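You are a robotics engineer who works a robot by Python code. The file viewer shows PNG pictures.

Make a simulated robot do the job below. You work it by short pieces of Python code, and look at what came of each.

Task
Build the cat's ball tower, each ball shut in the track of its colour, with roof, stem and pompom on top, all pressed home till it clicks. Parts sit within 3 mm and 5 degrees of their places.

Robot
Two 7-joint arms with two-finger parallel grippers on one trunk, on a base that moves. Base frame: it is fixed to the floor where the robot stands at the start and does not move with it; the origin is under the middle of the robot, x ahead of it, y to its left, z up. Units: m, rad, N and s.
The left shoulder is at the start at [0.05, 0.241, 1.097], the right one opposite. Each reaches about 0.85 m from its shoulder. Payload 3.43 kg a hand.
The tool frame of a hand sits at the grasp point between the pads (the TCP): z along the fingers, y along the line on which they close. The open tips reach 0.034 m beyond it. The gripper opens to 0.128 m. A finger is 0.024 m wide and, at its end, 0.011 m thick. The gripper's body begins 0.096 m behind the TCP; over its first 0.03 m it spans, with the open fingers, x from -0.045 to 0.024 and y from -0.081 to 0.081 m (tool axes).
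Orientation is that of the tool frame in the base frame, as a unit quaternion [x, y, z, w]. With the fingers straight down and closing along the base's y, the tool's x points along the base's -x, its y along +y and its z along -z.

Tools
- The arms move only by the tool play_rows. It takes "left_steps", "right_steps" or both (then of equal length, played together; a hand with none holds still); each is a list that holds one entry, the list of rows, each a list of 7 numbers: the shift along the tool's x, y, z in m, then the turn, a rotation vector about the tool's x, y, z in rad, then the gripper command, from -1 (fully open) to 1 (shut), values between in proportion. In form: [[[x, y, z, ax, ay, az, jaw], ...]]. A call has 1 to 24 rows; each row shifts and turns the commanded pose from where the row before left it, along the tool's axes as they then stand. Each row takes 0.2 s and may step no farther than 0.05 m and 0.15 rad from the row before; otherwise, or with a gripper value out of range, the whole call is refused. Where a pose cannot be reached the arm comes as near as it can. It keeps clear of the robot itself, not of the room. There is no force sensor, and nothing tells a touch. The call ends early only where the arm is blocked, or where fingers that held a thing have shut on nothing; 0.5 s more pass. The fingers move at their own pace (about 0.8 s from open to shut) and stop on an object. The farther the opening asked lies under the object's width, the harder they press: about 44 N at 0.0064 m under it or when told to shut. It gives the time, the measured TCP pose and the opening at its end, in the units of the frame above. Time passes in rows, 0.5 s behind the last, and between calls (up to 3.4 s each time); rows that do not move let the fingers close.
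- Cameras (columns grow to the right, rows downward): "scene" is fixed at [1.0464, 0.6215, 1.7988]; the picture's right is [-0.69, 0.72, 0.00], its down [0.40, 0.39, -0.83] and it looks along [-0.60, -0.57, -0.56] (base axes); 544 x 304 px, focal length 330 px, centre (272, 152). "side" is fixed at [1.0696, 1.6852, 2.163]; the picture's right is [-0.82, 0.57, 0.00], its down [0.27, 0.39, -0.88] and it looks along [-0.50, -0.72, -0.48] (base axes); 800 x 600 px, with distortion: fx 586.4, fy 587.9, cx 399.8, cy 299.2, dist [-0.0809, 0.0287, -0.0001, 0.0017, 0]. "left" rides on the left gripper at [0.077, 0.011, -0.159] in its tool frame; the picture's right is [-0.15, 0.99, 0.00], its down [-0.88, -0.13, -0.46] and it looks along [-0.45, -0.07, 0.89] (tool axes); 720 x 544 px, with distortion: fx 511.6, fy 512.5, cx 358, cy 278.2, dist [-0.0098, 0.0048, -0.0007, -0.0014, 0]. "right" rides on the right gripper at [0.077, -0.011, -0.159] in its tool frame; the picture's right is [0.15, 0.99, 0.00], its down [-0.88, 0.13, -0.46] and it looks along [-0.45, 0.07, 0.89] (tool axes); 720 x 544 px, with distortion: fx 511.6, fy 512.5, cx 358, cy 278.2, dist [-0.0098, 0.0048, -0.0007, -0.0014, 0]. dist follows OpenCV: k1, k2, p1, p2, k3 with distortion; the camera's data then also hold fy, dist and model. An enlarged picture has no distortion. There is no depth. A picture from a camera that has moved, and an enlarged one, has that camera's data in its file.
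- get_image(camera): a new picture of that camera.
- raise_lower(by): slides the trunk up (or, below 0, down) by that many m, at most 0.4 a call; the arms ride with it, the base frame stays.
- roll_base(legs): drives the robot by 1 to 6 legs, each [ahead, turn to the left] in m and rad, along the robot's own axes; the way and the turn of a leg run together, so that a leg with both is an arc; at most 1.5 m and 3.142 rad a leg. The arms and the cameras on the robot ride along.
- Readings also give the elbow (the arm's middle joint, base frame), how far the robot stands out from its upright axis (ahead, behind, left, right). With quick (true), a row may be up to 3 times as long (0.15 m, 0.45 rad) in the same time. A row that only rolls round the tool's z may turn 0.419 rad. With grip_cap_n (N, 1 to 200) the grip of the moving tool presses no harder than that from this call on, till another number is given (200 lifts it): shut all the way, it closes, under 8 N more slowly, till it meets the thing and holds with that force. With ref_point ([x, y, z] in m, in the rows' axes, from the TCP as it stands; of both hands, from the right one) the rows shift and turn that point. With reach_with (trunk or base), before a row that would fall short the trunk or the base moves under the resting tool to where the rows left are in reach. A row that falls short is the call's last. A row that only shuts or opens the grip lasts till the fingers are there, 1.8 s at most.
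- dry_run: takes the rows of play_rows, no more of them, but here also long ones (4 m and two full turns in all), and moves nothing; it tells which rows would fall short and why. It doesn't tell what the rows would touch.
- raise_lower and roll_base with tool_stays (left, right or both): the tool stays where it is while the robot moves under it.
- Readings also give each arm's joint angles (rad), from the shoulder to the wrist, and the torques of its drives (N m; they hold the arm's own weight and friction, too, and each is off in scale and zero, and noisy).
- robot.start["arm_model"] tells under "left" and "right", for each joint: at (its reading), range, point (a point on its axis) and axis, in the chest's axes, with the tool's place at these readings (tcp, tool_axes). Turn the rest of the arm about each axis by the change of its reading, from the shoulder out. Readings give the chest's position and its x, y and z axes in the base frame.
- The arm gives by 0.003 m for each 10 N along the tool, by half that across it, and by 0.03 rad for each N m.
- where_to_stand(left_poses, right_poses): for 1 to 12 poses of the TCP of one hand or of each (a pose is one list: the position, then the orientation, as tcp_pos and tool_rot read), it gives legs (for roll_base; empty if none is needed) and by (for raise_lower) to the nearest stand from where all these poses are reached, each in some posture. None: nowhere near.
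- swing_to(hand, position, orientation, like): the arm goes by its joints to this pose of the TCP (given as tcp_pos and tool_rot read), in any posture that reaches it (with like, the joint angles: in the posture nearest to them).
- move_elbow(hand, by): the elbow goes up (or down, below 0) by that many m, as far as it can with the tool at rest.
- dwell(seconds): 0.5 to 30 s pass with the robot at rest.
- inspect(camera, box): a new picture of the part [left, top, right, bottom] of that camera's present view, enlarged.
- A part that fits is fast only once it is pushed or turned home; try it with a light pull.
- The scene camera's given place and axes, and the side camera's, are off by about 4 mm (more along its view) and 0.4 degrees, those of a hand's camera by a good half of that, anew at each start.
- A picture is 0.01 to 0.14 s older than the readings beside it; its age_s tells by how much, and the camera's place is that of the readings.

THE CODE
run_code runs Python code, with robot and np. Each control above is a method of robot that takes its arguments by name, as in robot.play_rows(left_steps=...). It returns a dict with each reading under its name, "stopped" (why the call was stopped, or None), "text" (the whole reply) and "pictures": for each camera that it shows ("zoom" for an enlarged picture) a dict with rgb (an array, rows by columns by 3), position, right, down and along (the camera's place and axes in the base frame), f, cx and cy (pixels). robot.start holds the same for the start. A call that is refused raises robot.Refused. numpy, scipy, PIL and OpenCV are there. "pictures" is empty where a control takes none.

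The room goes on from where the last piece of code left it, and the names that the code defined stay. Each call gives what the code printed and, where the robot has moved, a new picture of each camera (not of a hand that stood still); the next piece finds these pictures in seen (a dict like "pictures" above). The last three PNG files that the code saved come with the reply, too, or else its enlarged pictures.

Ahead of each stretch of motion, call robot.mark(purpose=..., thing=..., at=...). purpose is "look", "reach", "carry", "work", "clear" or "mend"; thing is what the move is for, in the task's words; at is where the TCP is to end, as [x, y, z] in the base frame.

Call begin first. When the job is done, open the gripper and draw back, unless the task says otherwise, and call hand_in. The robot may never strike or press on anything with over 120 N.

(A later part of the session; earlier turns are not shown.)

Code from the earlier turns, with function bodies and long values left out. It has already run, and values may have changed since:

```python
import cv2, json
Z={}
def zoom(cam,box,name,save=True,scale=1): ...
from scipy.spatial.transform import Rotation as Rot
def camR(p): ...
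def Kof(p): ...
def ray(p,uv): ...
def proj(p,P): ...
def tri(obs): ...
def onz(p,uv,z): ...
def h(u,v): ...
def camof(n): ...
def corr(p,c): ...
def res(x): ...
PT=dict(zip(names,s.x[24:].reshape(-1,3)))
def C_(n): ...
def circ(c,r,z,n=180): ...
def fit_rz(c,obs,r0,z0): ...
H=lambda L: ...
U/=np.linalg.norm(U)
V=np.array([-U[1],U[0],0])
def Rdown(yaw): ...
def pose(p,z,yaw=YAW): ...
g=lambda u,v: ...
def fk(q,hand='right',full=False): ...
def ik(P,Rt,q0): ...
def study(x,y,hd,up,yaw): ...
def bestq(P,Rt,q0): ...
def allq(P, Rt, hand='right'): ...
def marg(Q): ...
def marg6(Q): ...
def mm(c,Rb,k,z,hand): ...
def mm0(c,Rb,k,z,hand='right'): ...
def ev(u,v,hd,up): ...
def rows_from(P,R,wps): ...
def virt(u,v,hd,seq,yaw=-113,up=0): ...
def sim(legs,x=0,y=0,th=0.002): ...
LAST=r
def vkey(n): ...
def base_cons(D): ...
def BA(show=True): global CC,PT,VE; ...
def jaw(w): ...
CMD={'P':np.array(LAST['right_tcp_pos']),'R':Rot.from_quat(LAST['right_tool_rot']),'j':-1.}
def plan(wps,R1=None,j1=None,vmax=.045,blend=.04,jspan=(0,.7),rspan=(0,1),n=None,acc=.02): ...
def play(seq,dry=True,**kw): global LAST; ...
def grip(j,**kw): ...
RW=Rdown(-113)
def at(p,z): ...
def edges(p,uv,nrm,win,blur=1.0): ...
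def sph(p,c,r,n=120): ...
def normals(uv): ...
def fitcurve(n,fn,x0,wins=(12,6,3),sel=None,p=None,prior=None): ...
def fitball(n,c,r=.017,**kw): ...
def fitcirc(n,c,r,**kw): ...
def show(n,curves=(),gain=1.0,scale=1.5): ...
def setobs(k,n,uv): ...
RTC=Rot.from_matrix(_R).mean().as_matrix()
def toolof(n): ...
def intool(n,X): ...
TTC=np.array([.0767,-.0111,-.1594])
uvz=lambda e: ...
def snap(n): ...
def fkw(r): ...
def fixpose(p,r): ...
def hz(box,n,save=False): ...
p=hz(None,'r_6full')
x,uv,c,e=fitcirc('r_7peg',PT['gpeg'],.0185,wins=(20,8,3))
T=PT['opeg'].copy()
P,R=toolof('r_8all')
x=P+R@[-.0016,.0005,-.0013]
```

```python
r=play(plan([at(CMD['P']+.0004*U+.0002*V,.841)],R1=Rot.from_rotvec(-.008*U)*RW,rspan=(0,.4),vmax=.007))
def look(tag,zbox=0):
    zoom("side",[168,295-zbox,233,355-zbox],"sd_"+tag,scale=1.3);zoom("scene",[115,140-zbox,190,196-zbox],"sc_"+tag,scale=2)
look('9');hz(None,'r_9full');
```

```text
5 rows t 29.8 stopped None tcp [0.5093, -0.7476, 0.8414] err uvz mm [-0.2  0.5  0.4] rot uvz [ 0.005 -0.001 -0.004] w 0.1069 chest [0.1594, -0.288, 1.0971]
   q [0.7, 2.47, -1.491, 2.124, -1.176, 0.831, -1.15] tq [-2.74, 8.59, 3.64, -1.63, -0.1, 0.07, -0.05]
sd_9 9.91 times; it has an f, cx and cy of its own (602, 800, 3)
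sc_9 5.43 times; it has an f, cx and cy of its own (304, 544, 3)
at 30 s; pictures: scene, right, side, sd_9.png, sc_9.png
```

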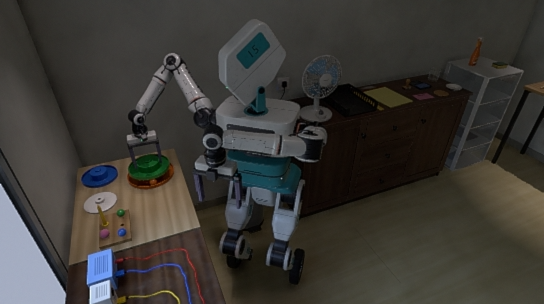

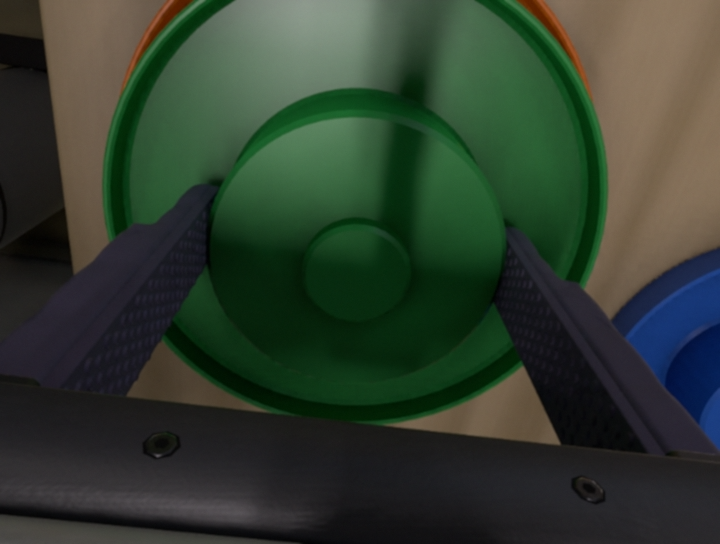

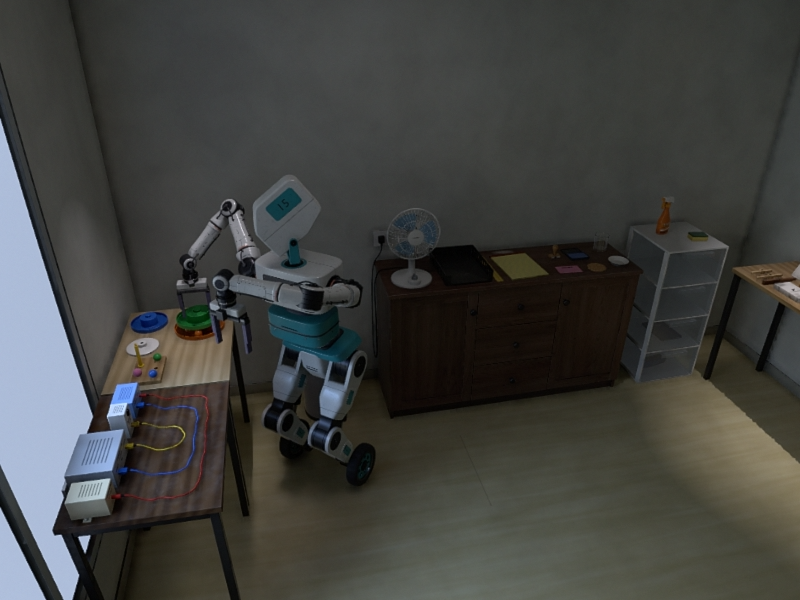

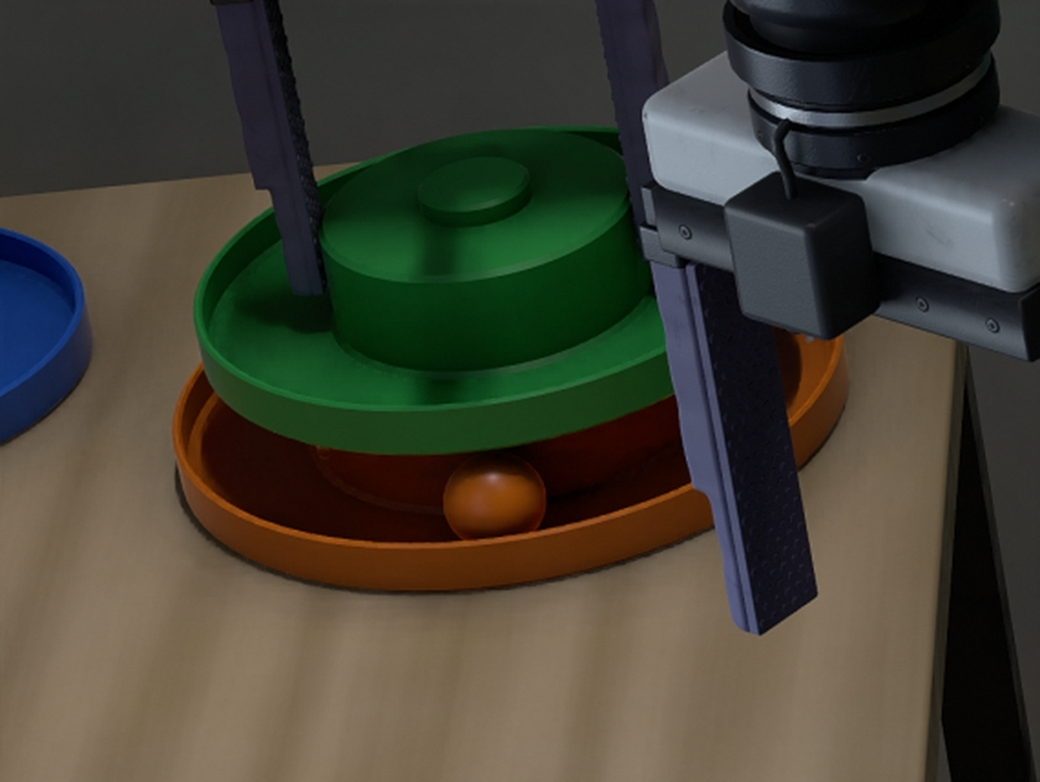

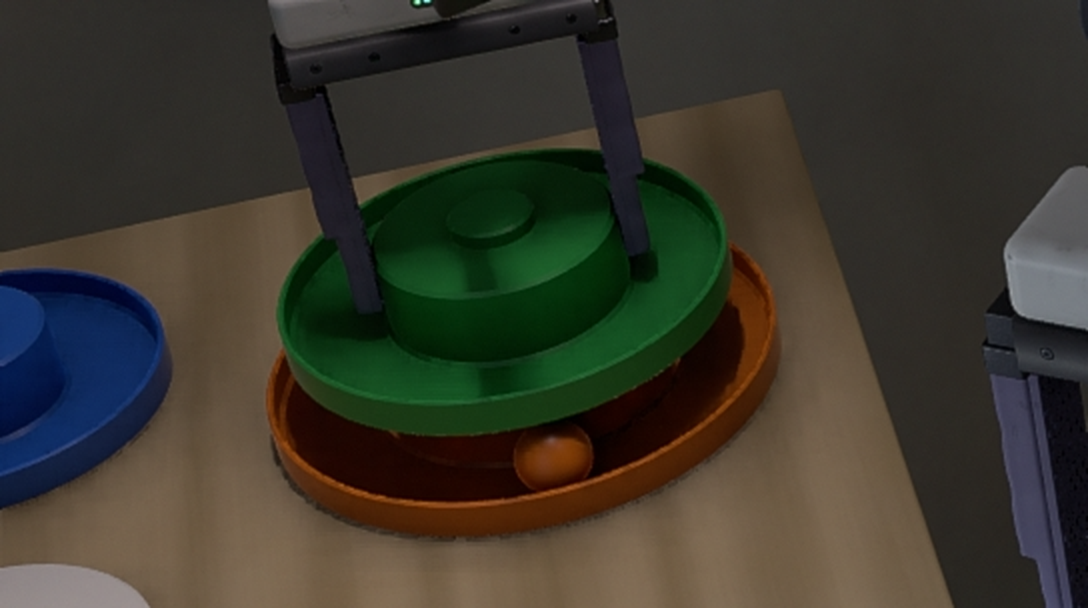

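```python
def force(r,r0):
    q=np.array(r['right_joint angles']);p,R,pts,ax=fk(q,full=True);Rc=np.array(r['chest axes']).T
    J=np.cross(ax,p-pts)@Rc.T;dt=np.array(r['right_joint torques'])-np.array(r0['right_joint torques']);w=np.array([1,1,1.5,1.5,3,3,1.])
    F=np.linalg.lstsq(J*w[:,None],-dt*w,rcond=None)[0];return np.array([F@U,F@V,F[2]]).round(1)
r0=LAST
robot.mark(purpose="work", thing="green track (press home)", at=at(CMD['P'],.839).tolist())
r=play(plan([at(CMD['P'],.8285)],vmax=.005));print('force on hand',force(r,r0))
look('10');hz(None,'r_10full');
```

```text
5 rows t 30.9 stopped None tcp [0.5091, -0.7469, 0.8404] err uvz mm [-0.6  1.  11.9] rot uvz [ 0.007 -0.002 -0.004] w 0.1069 chest [0.157, -0.2847, 1.0971]
   q [0.7, 2.461, -1.497, 2.119, -1.178, 0.824, -1.15] tq [-4.38, 0.21, -0.92, -0.14, -0.27, -0.45, 0.13]
force on hand [-3.4  0.3 30.5]
sd_10 9.91 times; it has an f, cx and cy of its own (602, 800, 3)
sc_10 5.43 times; it has an f, cx and cy of its own (304, 544, 3)
at 31 s; pictures: scene, side, sd_10.png, sc_10.png
```

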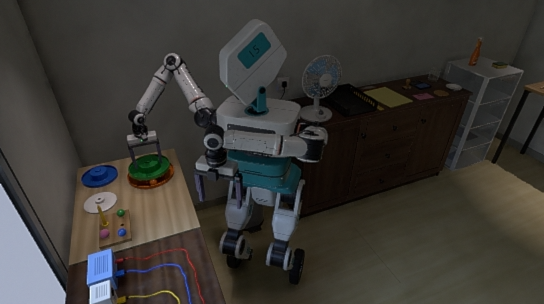

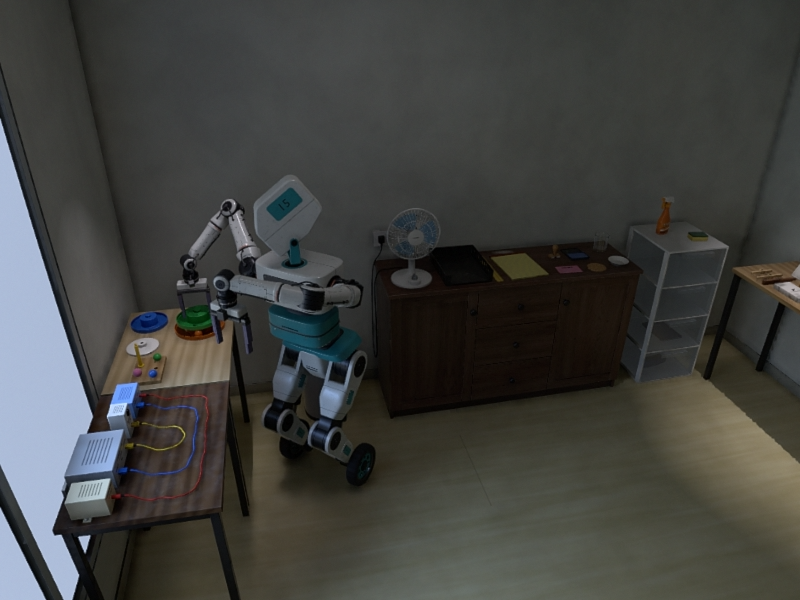

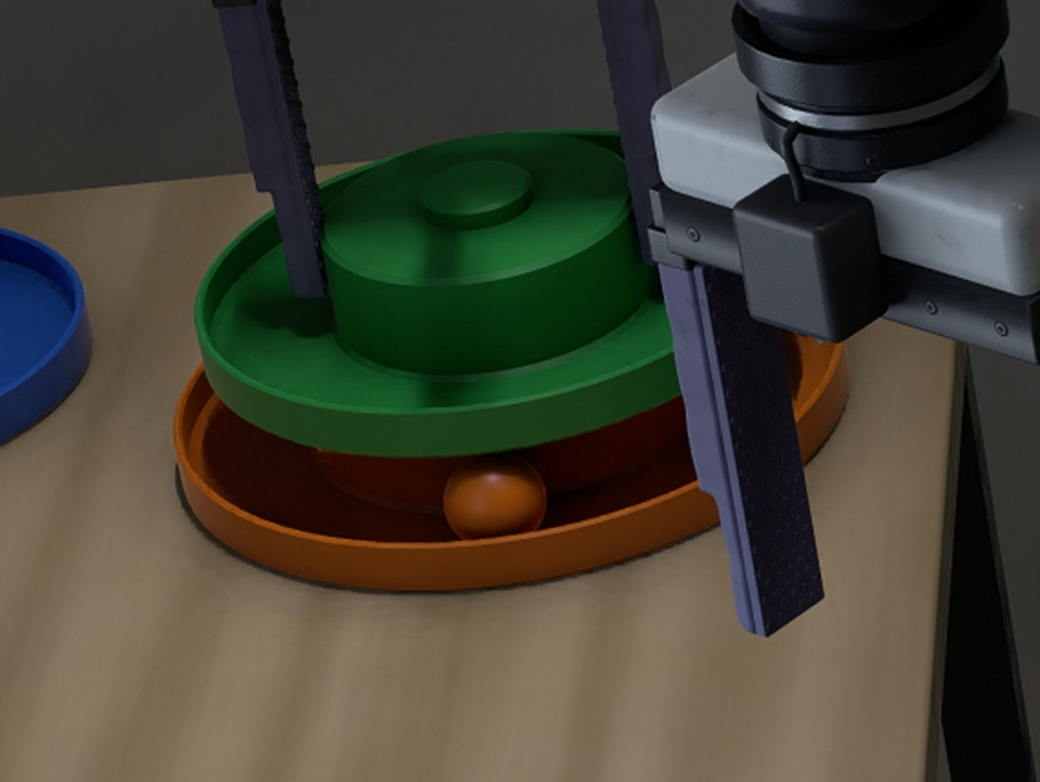

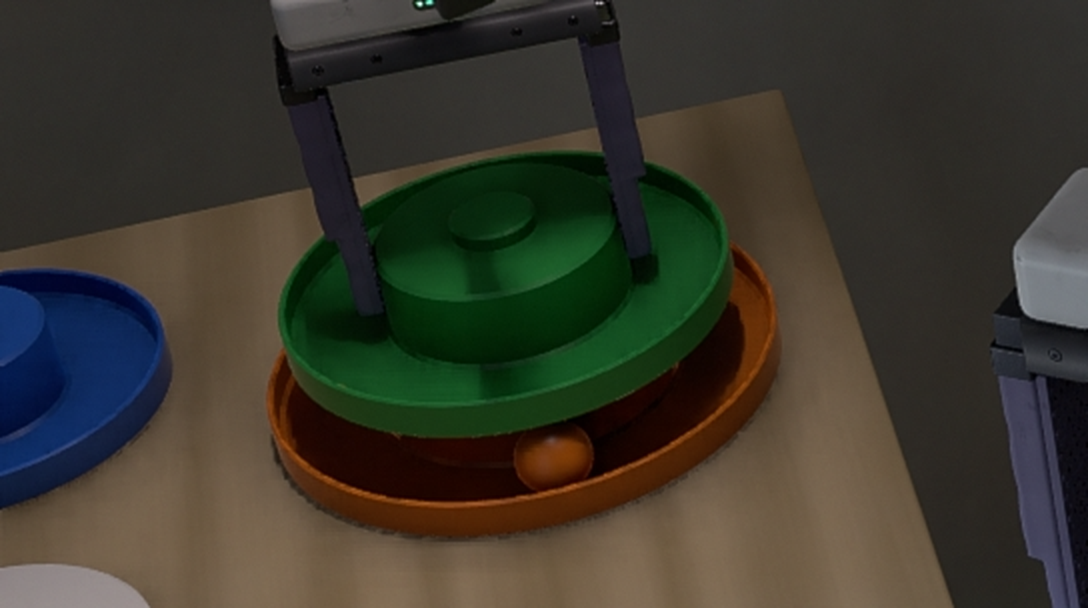

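```python
robot.mark(purpose="work", thing="green track (light pull to check)", at=at(CMD['P'],.846).tolist())
r=play(plan([at(CMD['P'],.8465)],vmax=.007));print('force on hand',force(r,r0))
look('11');hz(None,'r_11full');
def shift(a,b,box):
    l,t,rr,bb=box;f=lambda n:cv2.GaussianBlur(np.sqrt(Z[n]['rgb'].astype(np.float32)),(0,0),.8)
    A_,B_=f(a),f(b);m=24;c=cv2.matchTemplate(B_[t-m:bb+m,l-m:rr+m],A_[t:bb,l:rr],cv2.TM_CCOEFF_NORMED);y,x=np.unravel_index(c.argmax(),c.shape)
    sub=lambda a,b,c_:(a-c_)/(2*(a-2*b+c_))
    if 0<x<2*m and 0<y<2*m: return round(float(x-m+sub(*c[y,x-1:x+2])),1),round(float(y-m+sub(*c[y-1:y+2,x])),1),round(float(c.max()),2)
    return x-m,y-m,c.max()
print('orange',shift('sd_10','sd_11',(140,375,300,445)),'green',shift('sd_10','sd_11',(310,110,420,185)),'green 9->10',shift('sd_9','sd_10',(310,110,420,185)))
```

```text
5 rows t 32.2 stopped None tcp [0.5091, -0.7477, 0.8457] err uvz mm [-0.3  0.3 -0.8] rot uvz [ 0.004  0.001 -0.004] w 0.1069 chest [0.1602, -0.289, 1.0958]
   q [0.696, 2.484, -1.478, 2.131, -1.166, 0.841, -1.154] tq [-2.21, 9.48, 4.83, -2.24, 0.05, 0.09, -0.06]
force on hand [-0.  -0.6 -5.3]
sd_11 9.91 times; it has an f, cx and cy of its own (602, 800, 3)
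sc_11 5.43 times; it has an f, cx and cy of its own (304, 544, 3)
orange (-2.7, -11.0, 0.91) green (-0.0, -10.9, 0.99) green 9->10 (1.9, 2.3, 0.99)
at 32 s; pictures: scene, right, side, sd_11.png, sc_11.png
```

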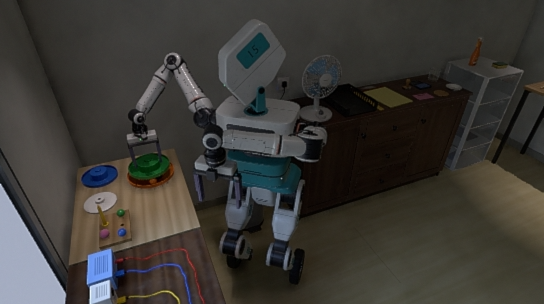

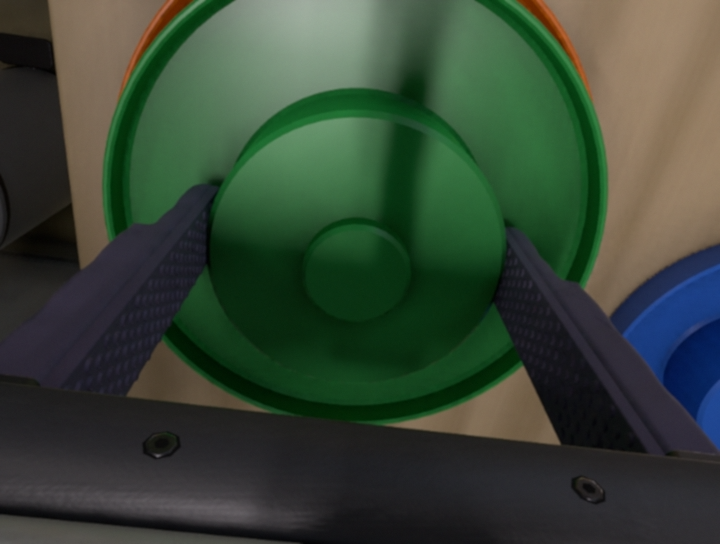

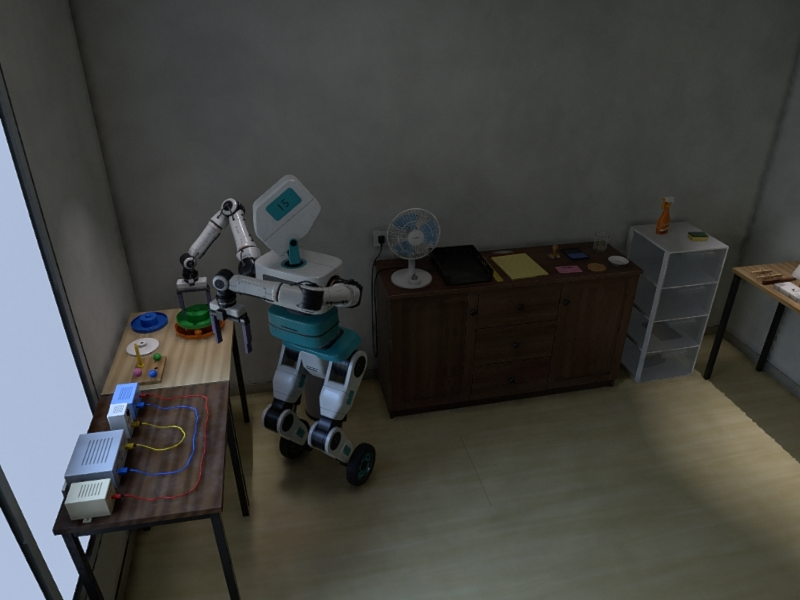

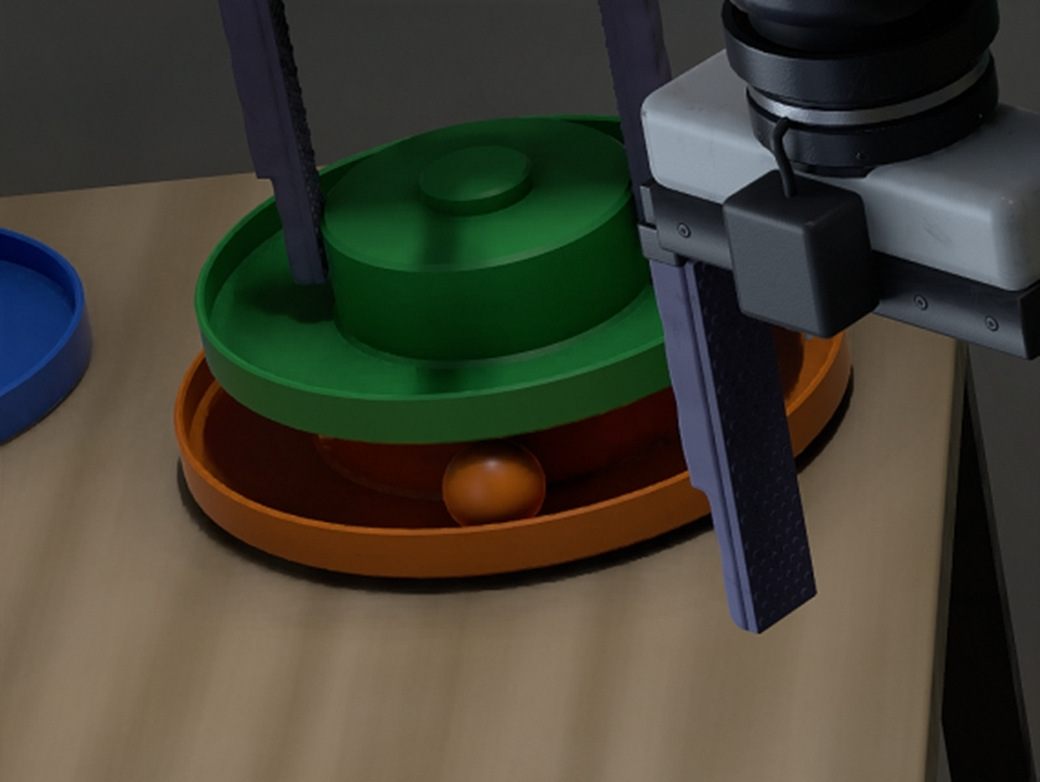

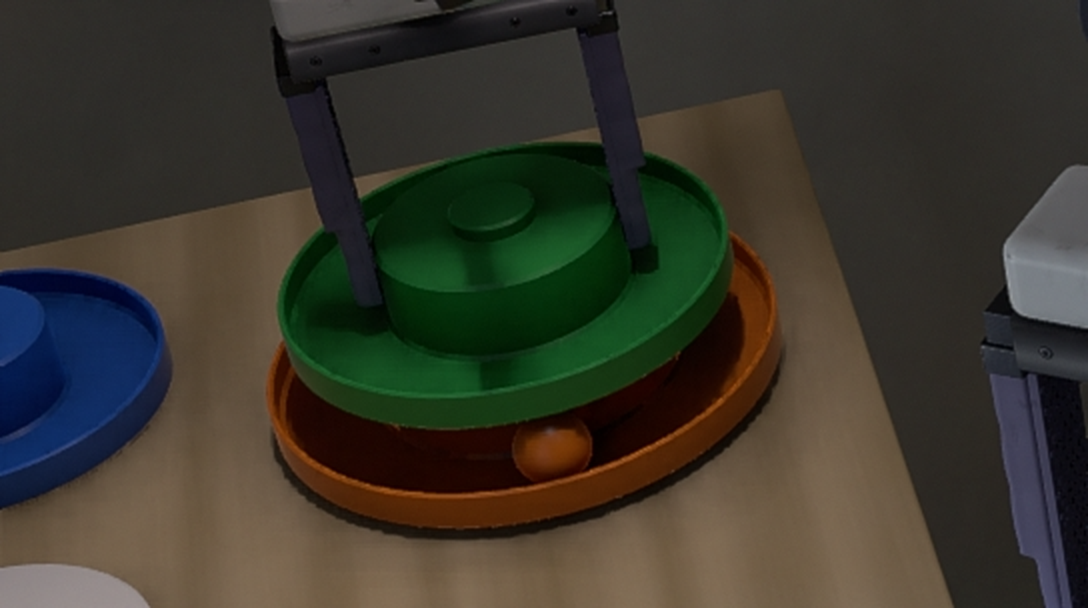

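```python
robot.mark(purpose="clear", thing="green track", at=at(CMD['P'],.89).tolist())
r=play(plan([at(CMD['P'],.840)],vmax=.007))
grip(-1)
hz(None,'r_12full');hz([290,215,425,345],'r_12peg');look('12')
x,uv,c,e=fitcirc('r_12peg',at(T,.8417),.019,wins=(25,8,3));print(x,uv,c,e);T1=x[:2].copy()
tgt=at(PT['gball'],.7985)-.001*V-.0008*U
robot.mark(purpose="reach", thing="green ball", at=tgt.tolist())
r=play(plan([at(CMD['P'],.912),at(tgt,.895),tgt],R1=RW,j1=jaw(.056),jspan=(.2,.6),rspan=(.2,.6),blend=.035))
hz([230,10,650,420],'r_13balls')
x,uv,c,e=fitball('r_13balls',PT['gball'],.0164,wins=(10,5,3));print(x,c,e,intool('r_13balls',x))
```

```text
3 rows t 33.1 stopped None tcp [0.5081, -0.7467, 0.8396] err uvz mm [-1.6  0.8 -0.4] rot uvz [ 0.007 -0.002 -0.004] w 0.1069 chest [0.16, -0.2887, 1.0959]
   q [0.696, 2.471, -1.492, 2.131, -1.18, 0.82, -1.148] tq [-2.65, 8.62, 4.48, -1.93, -0.02, 0.09, 0.03]
1 rows t 33.9 stopped None tcp [0.5077, -0.7469, 0.8399] err uvz mm [-1.9  0.5 -0.1] rot uvz [ 0.007 -0.002 -0.004] w 0.1277 chest [0.16, -0.2887, 1.0958]
   q [0.695, 2.468, -1.494, 2.129, -1.182, 0.819, -1.147] tq [-3.23, 8.09, 3.88, -1.65, -0.06, 0.0, 0.01]
r_12peg 4.21 times; it has an f, cx and cy of its own (546, 720, 3)
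sd_12 9.91 times; it has an f, cx and cy of its own (602, 800, 3)
sc_12 5.43 times; it has an f, cx and cy of its own (304, 544, 3)
[ 0.5074 -0.7486  0.0188] [353.4204 255.8623] 104 0.75
12 rows t 36.8 stopped None tcp [0.7515, -0.5647, 0.7974] err uvz mm [ 0.7 -1.6 -1.1] rot uvz [-0.002  0.001 -0.   ] w 0.0566 chest [0.16, -0.2887, 1.0958]
   q [-0.62, 1.918, 0.143, 1.63, -1.283, 1.068, -0.565] tq [8.13, 9.15, 5.43, -1.36, -0.11, -0.05, 0.06]
r_13balls 1.33 times; it has an f, cx and cy of its own (546, 720, 3)
[ 0.7545 -0.5616  0.7788] 92 0.48 [0.0038 0.0025 0.0188]
at 37 s; pictures: scene, right, side, sd_12.png, sc_12.png
```

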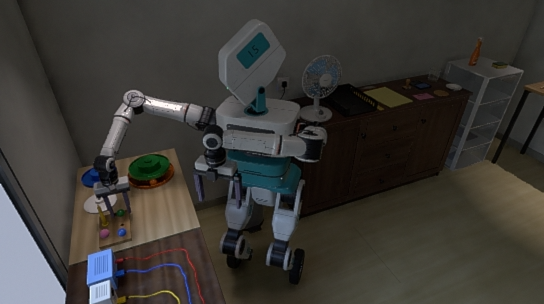

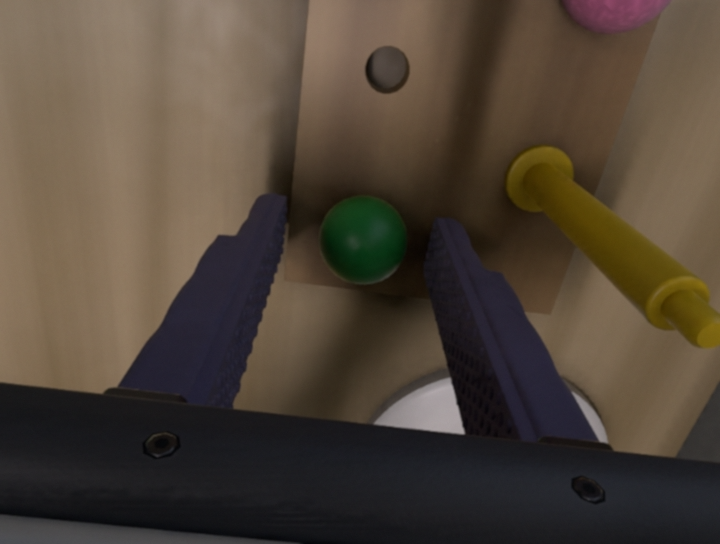

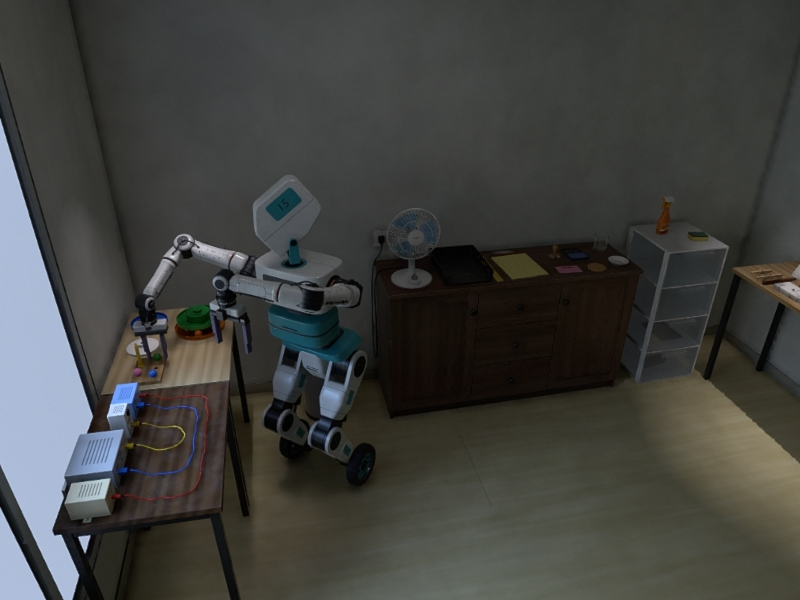

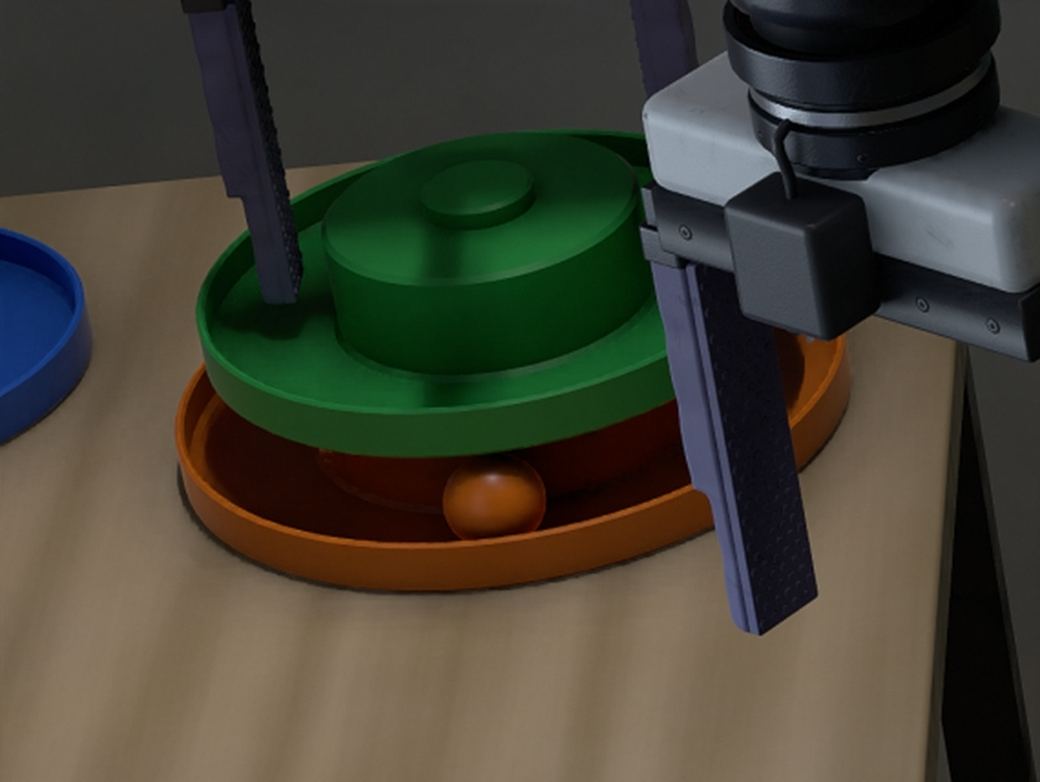

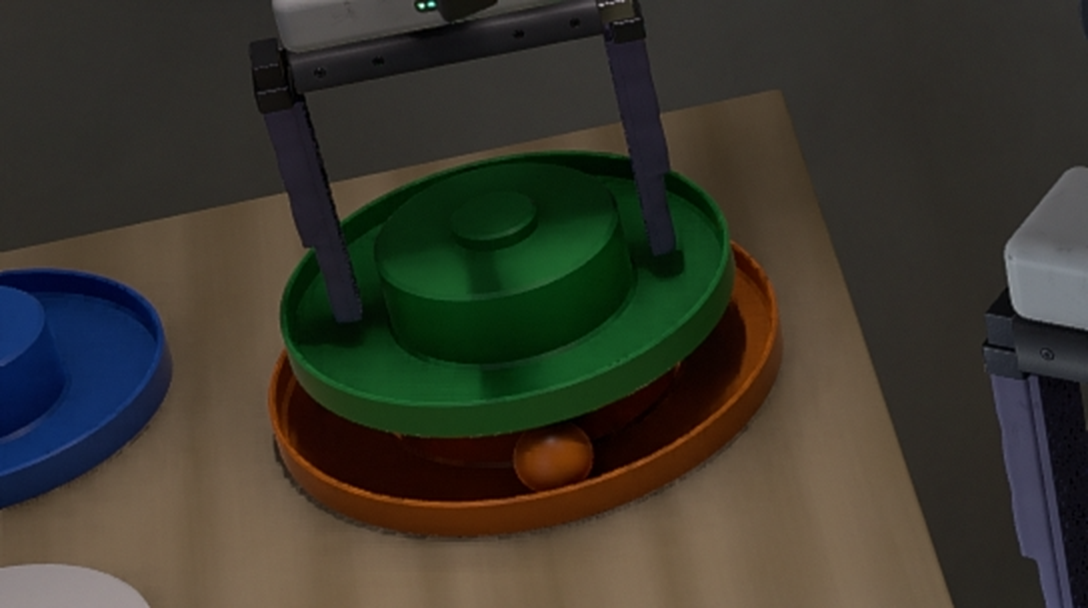

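```python
hz([490,135,600,225],'r_13collar',save=True);hz([620,265,720,355],'r_13tip',save=True)
r=grip(1.0,grip_cap_n=16)
assert .029<r['right_grip_width']<.035
hz([230,10,650,420],'r_14balls')
x,uv,c,e=fitball('r_14balls',PT['gball'],.0167,wins=(10,5,3));bt=intool('r_14balls',onz(C_('r_14balls'),uv,.7755));print(x,c,e,bt)
spot=at(T1,0)+(.0745-bt[0])*V
zrel=r['right_tcp_pos'][2]-.0055+.0446
robot.mark(purpose="carry", thing="green ball", at=at(spot,zrel).tolist())
r=play(plan([at(CMD['P'],.88),at(spot,.915),at(spot,zrel+.022)],blend=.04))
hz(None,'r_15full')
print(uvz(np.array(r['right_tcp_pos'])-at(T1,zrel)))
```

```text
r_13collar 6.06 times; it has an f, cx and cy of its own (546, 720, 3)
r_13tip 6.04 times; it has an f, cx and cy of its own (546, 720, 3)
1 rows t 39.2 stopped None tcp [0.7517, -0.5647, 0.7975] err uvz mm [ 0.9 -1.5 -1. ] rot uvz [-0.     0.    -0.002] w 0.0326 chest [0.16, -0.2887, 1.0958]
   q [-0.618, 1.916, 0.141, 1.632, -1.285, 1.068, -0.565] tq [7.39, 9.75, 5.62, -1.68, -0.04, 0.04, 0.05]
r_14balls 1.33 times; it has an f, cx and cy of its own (546, 720, 3)
[ 0.7528 -0.5609  0.7793] 90 0.58 [0.002  0.0006 0.0222]
10 rows t 41.8 stopped None tcp [0.5383, -0.6806, 0.8584] err uvz mm [ 2.2  2.1 -0.2] rot uvz [-0.  0. -0.] w 0.0326 chest [0.1579, -0.2873, 1.0972]
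   q [0.73, 2.405, -1.292, 2.244, -1.264, 0.955, -0.855] tq [-2.34, 8.25, 4.67, -1.47, -0.02, 0.12, 0.07]
[ 2.2 74.6 21.8]
at 42 s; pictures: scene, right, side, r_13collar.png, r_13tip.png
```

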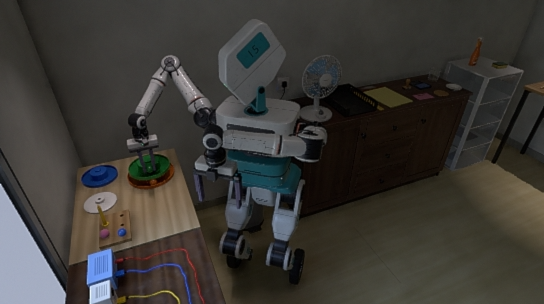

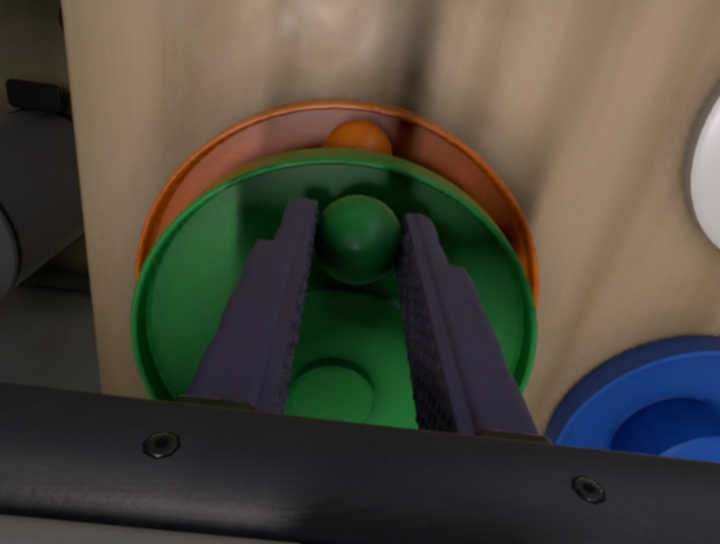

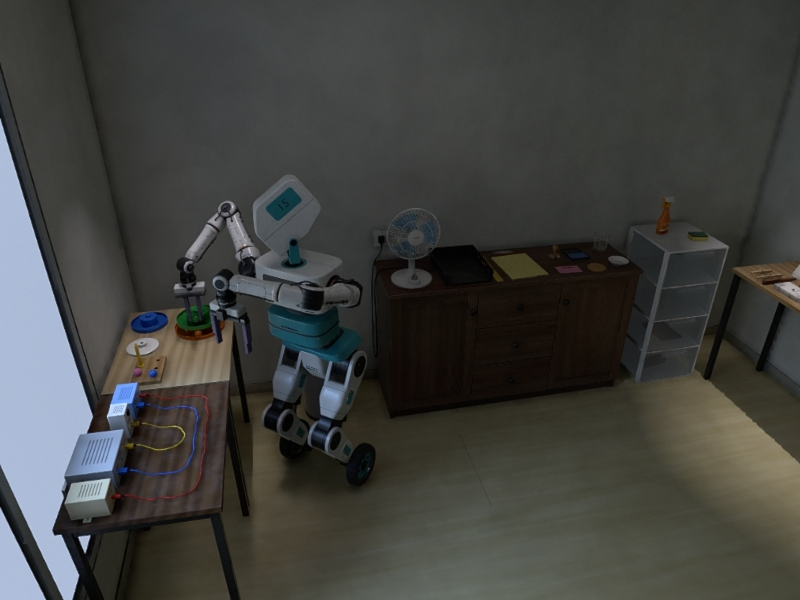

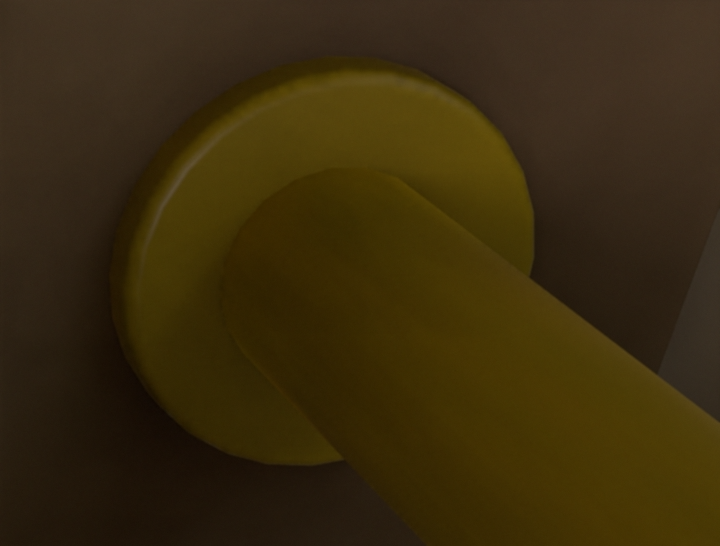

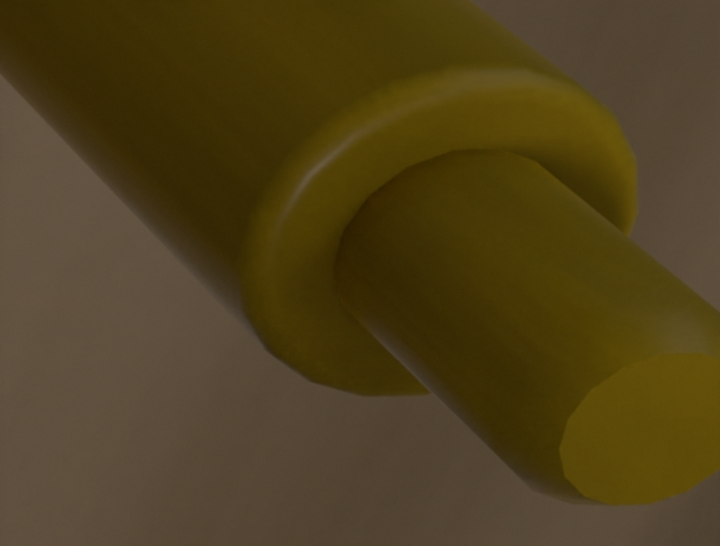

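```python
r=play(plan([at(CMD['P']-.0015*V-.001*U,zrel)],vmax=.015))
robot.mark(purpose="clear", thing="green ball", at=at(CMD['P'],.88).tolist())
grip(jaw(.044))
robot.mark(purpose="reach", thing="blue track", at=at(PT['bpeg'],.7955).tolist())
r=play(plan([at(CMD['P'],.91),at(PT['bpeg'],.852)],j1=jaw(.100),jspan=(.2,.7),blend=.035))
hz(None,'r_16full');hz([295,155,420,265],'r_16peg')
x,uv,c,e=fitcirc('r_16peg',PT['bpeg'],.014,wins=(30,15,6,3));print(x,uv,c,e)
show('r_16peg',gain=1.5);look('16')
```

```text
4 rows t 43.0 stopped None tcp [0.5344, -0.6805, 0.8357] err uvz mm [-0.4  2.2 -0.9] rot uvz [-0.     0.    -0.002] w 0.0326 chest [0.1578, -0.2872, 1.0972]
   q [0.709, 2.367, -1.351, 2.251, -1.33, 0.883, -0.817] tq [-1.84, 7.56, 4.03, -1.3, -0.12, -0.08, 0.05]
1 rows t 43.5 stopped None tcp [0.5343, -0.6805, 0.8356] err uvz mm [-0.5  2.2 -1. ] rot uvz [-0.     0.    -0.002] w 0.0437 chest [0.1578, -0.2872, 1.0972]
   q [0.709, 2.365, -1.351, 2.251, -1.33, 0.883, -0.815] tq [-1.75, 8.06, 4.26, -1.42, -0.02, 0.04, 0.0]
10 rows t 46.0 stopped None tcp [0.7003, -0.9122, 0.8502] err uvz mm [-0.4  2.5 -1.8] rot uvz [ 0.004  0.002 -0.   ] w 0.0997 chest [0.1577, -0.2872, 1.0972]
   q [0.661, 1.742, -1.07, 0.768, -1.18, 1.4, -1.655] tq [1.2, 14.03, 4.08, -2.06, -0.13, -0.06, 0.03]
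r_16peg 4.97 times; it has an f, cx and cy of its own (546, 720, 3)
[ 0.7022 -0.9141  0.0143] [379.3285 319.1369] 97 0.8
sd_16 9.91 times; it has an f, cx and cy of its own (602, 800, 3)
sc_16 5.43 times; it has an f, cx and cy of its own (304, 544, 3)
at 46 s; pictures: scene, right, side, r_16peg_o.png, sd_16.png, sc_16.png
```

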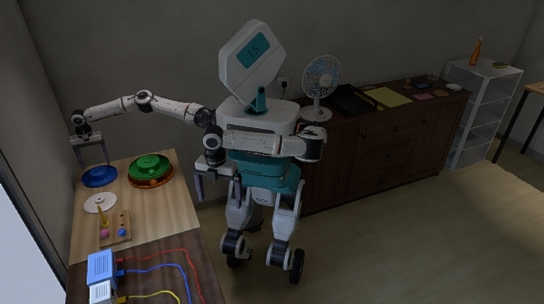

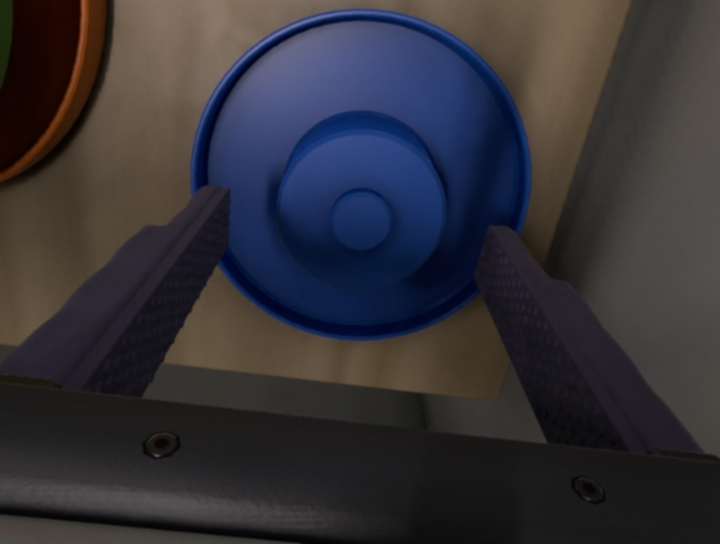

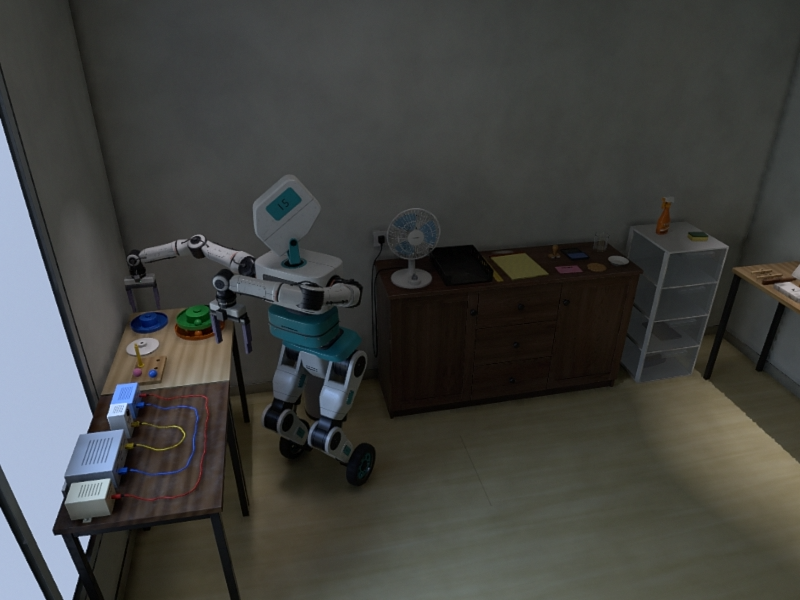

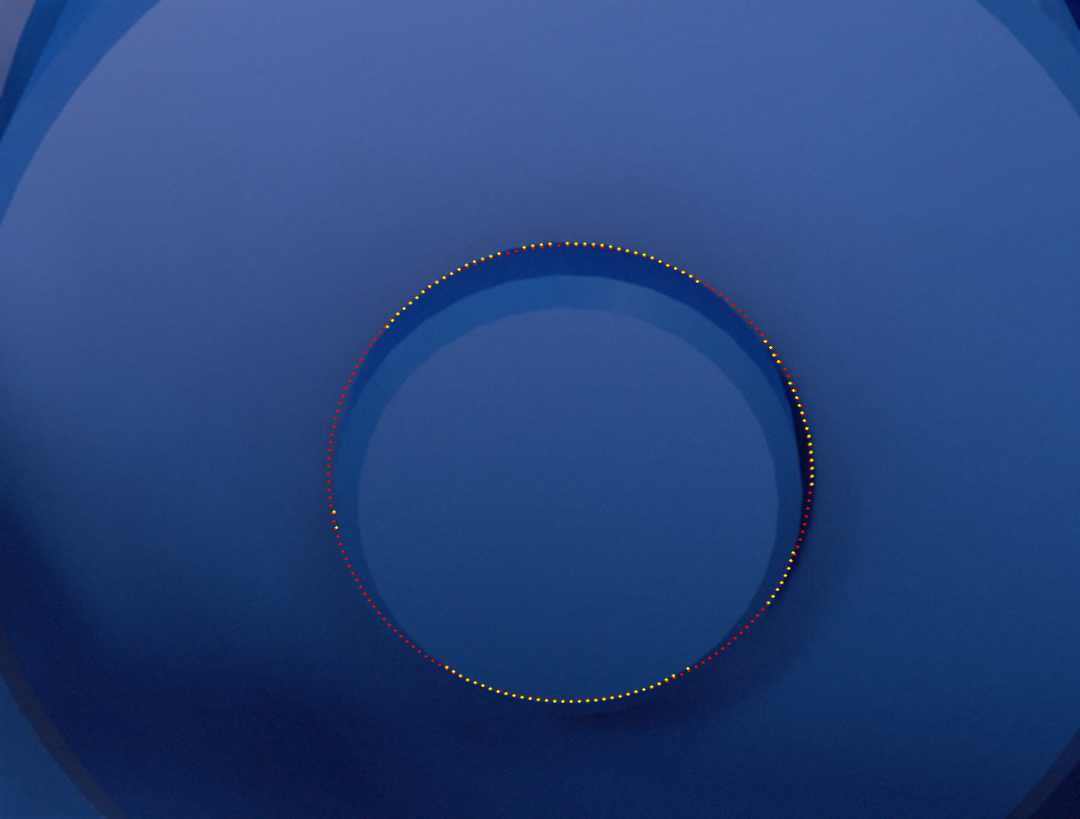

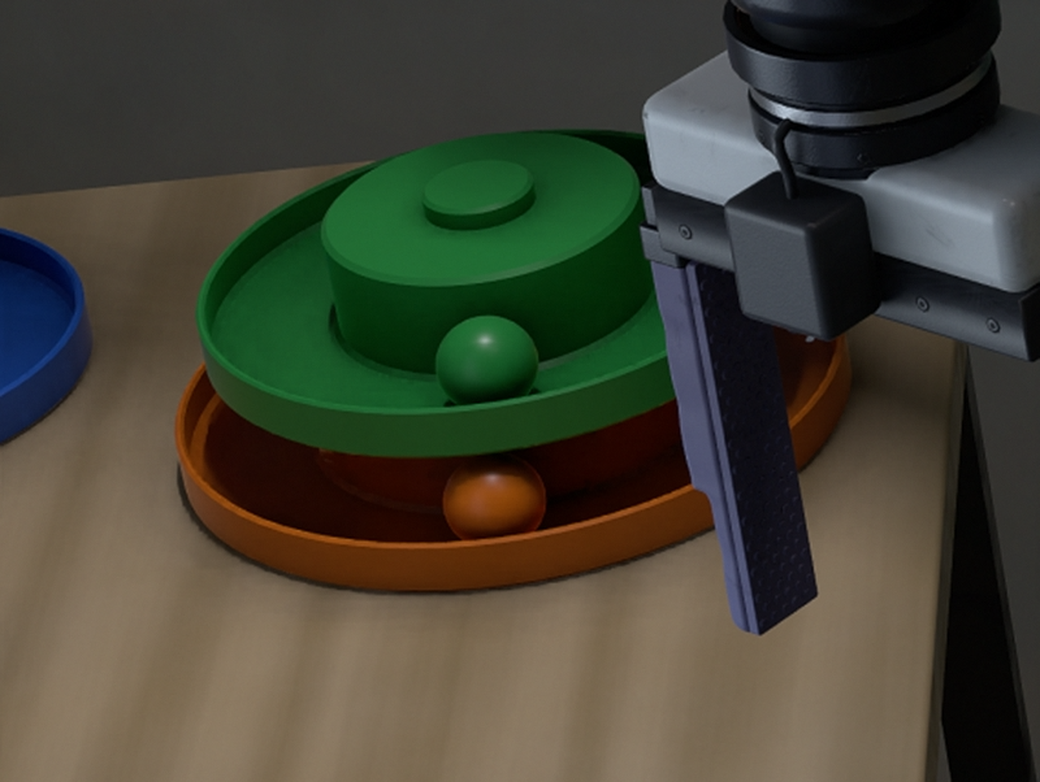

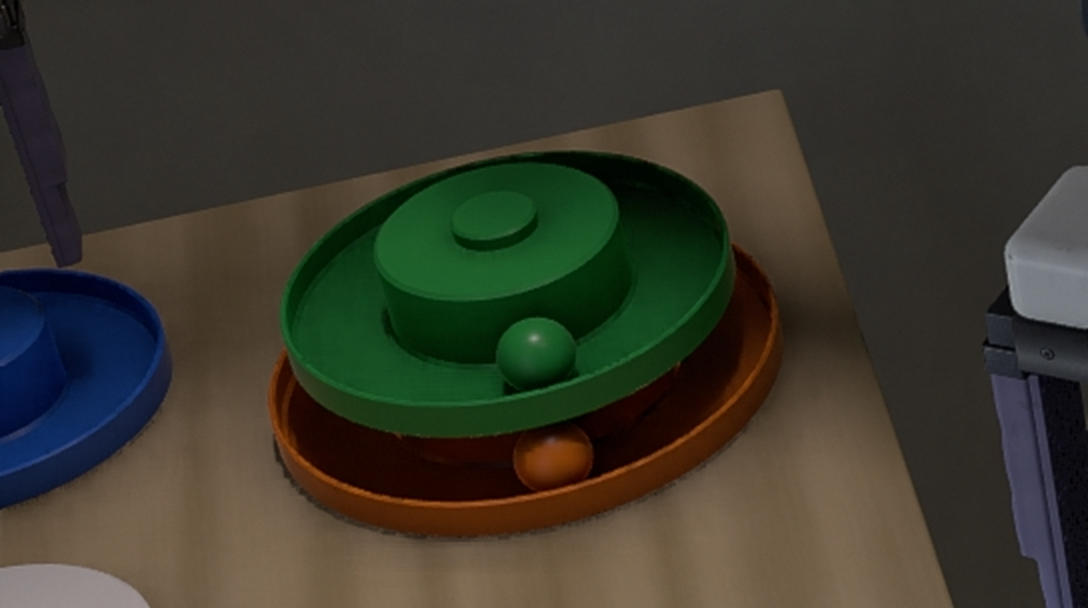

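```python
b=onz(C_('r_16peg'),(378.5,338),.797);print(b)
r=play(plan([at(b-.0018*V,.7965)],vmax=.025))
r=grip(1.0,grip_cap_n=200)
hz([50,20,670,440],'r_17all');hz([290,215,425,345],'r_17peg')
x,uv,c,e=fitcirc('r_17peg',b,.0125,wins=(10,6,3));print(x,uv,c,e)
show('r_17peg',gain=1.5)
```

```text
[ 0.7017 -0.9158  0.797 ]
5 rows t 47.4 stopped None tcp [0.6997, -0.9166, 0.7952] err uvz mm [-1.5  0.3 -1.3] rot uvz [-0.     0.    -0.003] w 0.0997 chest [0.1578, -0.2872, 1.0972]
   q [0.63, 1.66, -1.204, 0.696, -1.068, 1.276, -1.709] tq [1.48, 14.94, 3.36, -2.57, 0.02, -0.07, 0.03]
1 rows t 48.5 stopped None tcp [0.6996, -0.9168, 0.7952] err uvz mm [-1.6  0.1 -1.3] rot uvz [ 0.001  0.002 -0.003] w 0.0768 chest [0.1578, -0.2872, 1.0972]
   q [0.628, 1.66, -1.204, 0.696, -1.068, 1.276, -1.709] tq [2.03, 14.85, 3.07, -2.46, 0.04, -0.12, 0.03]
r_17all 1.16 times; it has an f, cx and cy of its own (546, 720, 3)
r_17peg 4.21 times; it has an f, cx and cy of its own (546, 720, 3)
[ 0.7015 -0.9156  0.0131] [371.4251 216.352 ] 94 0.87
at 49 s; pictures: scene, right, side, r_17peg_o.png
```

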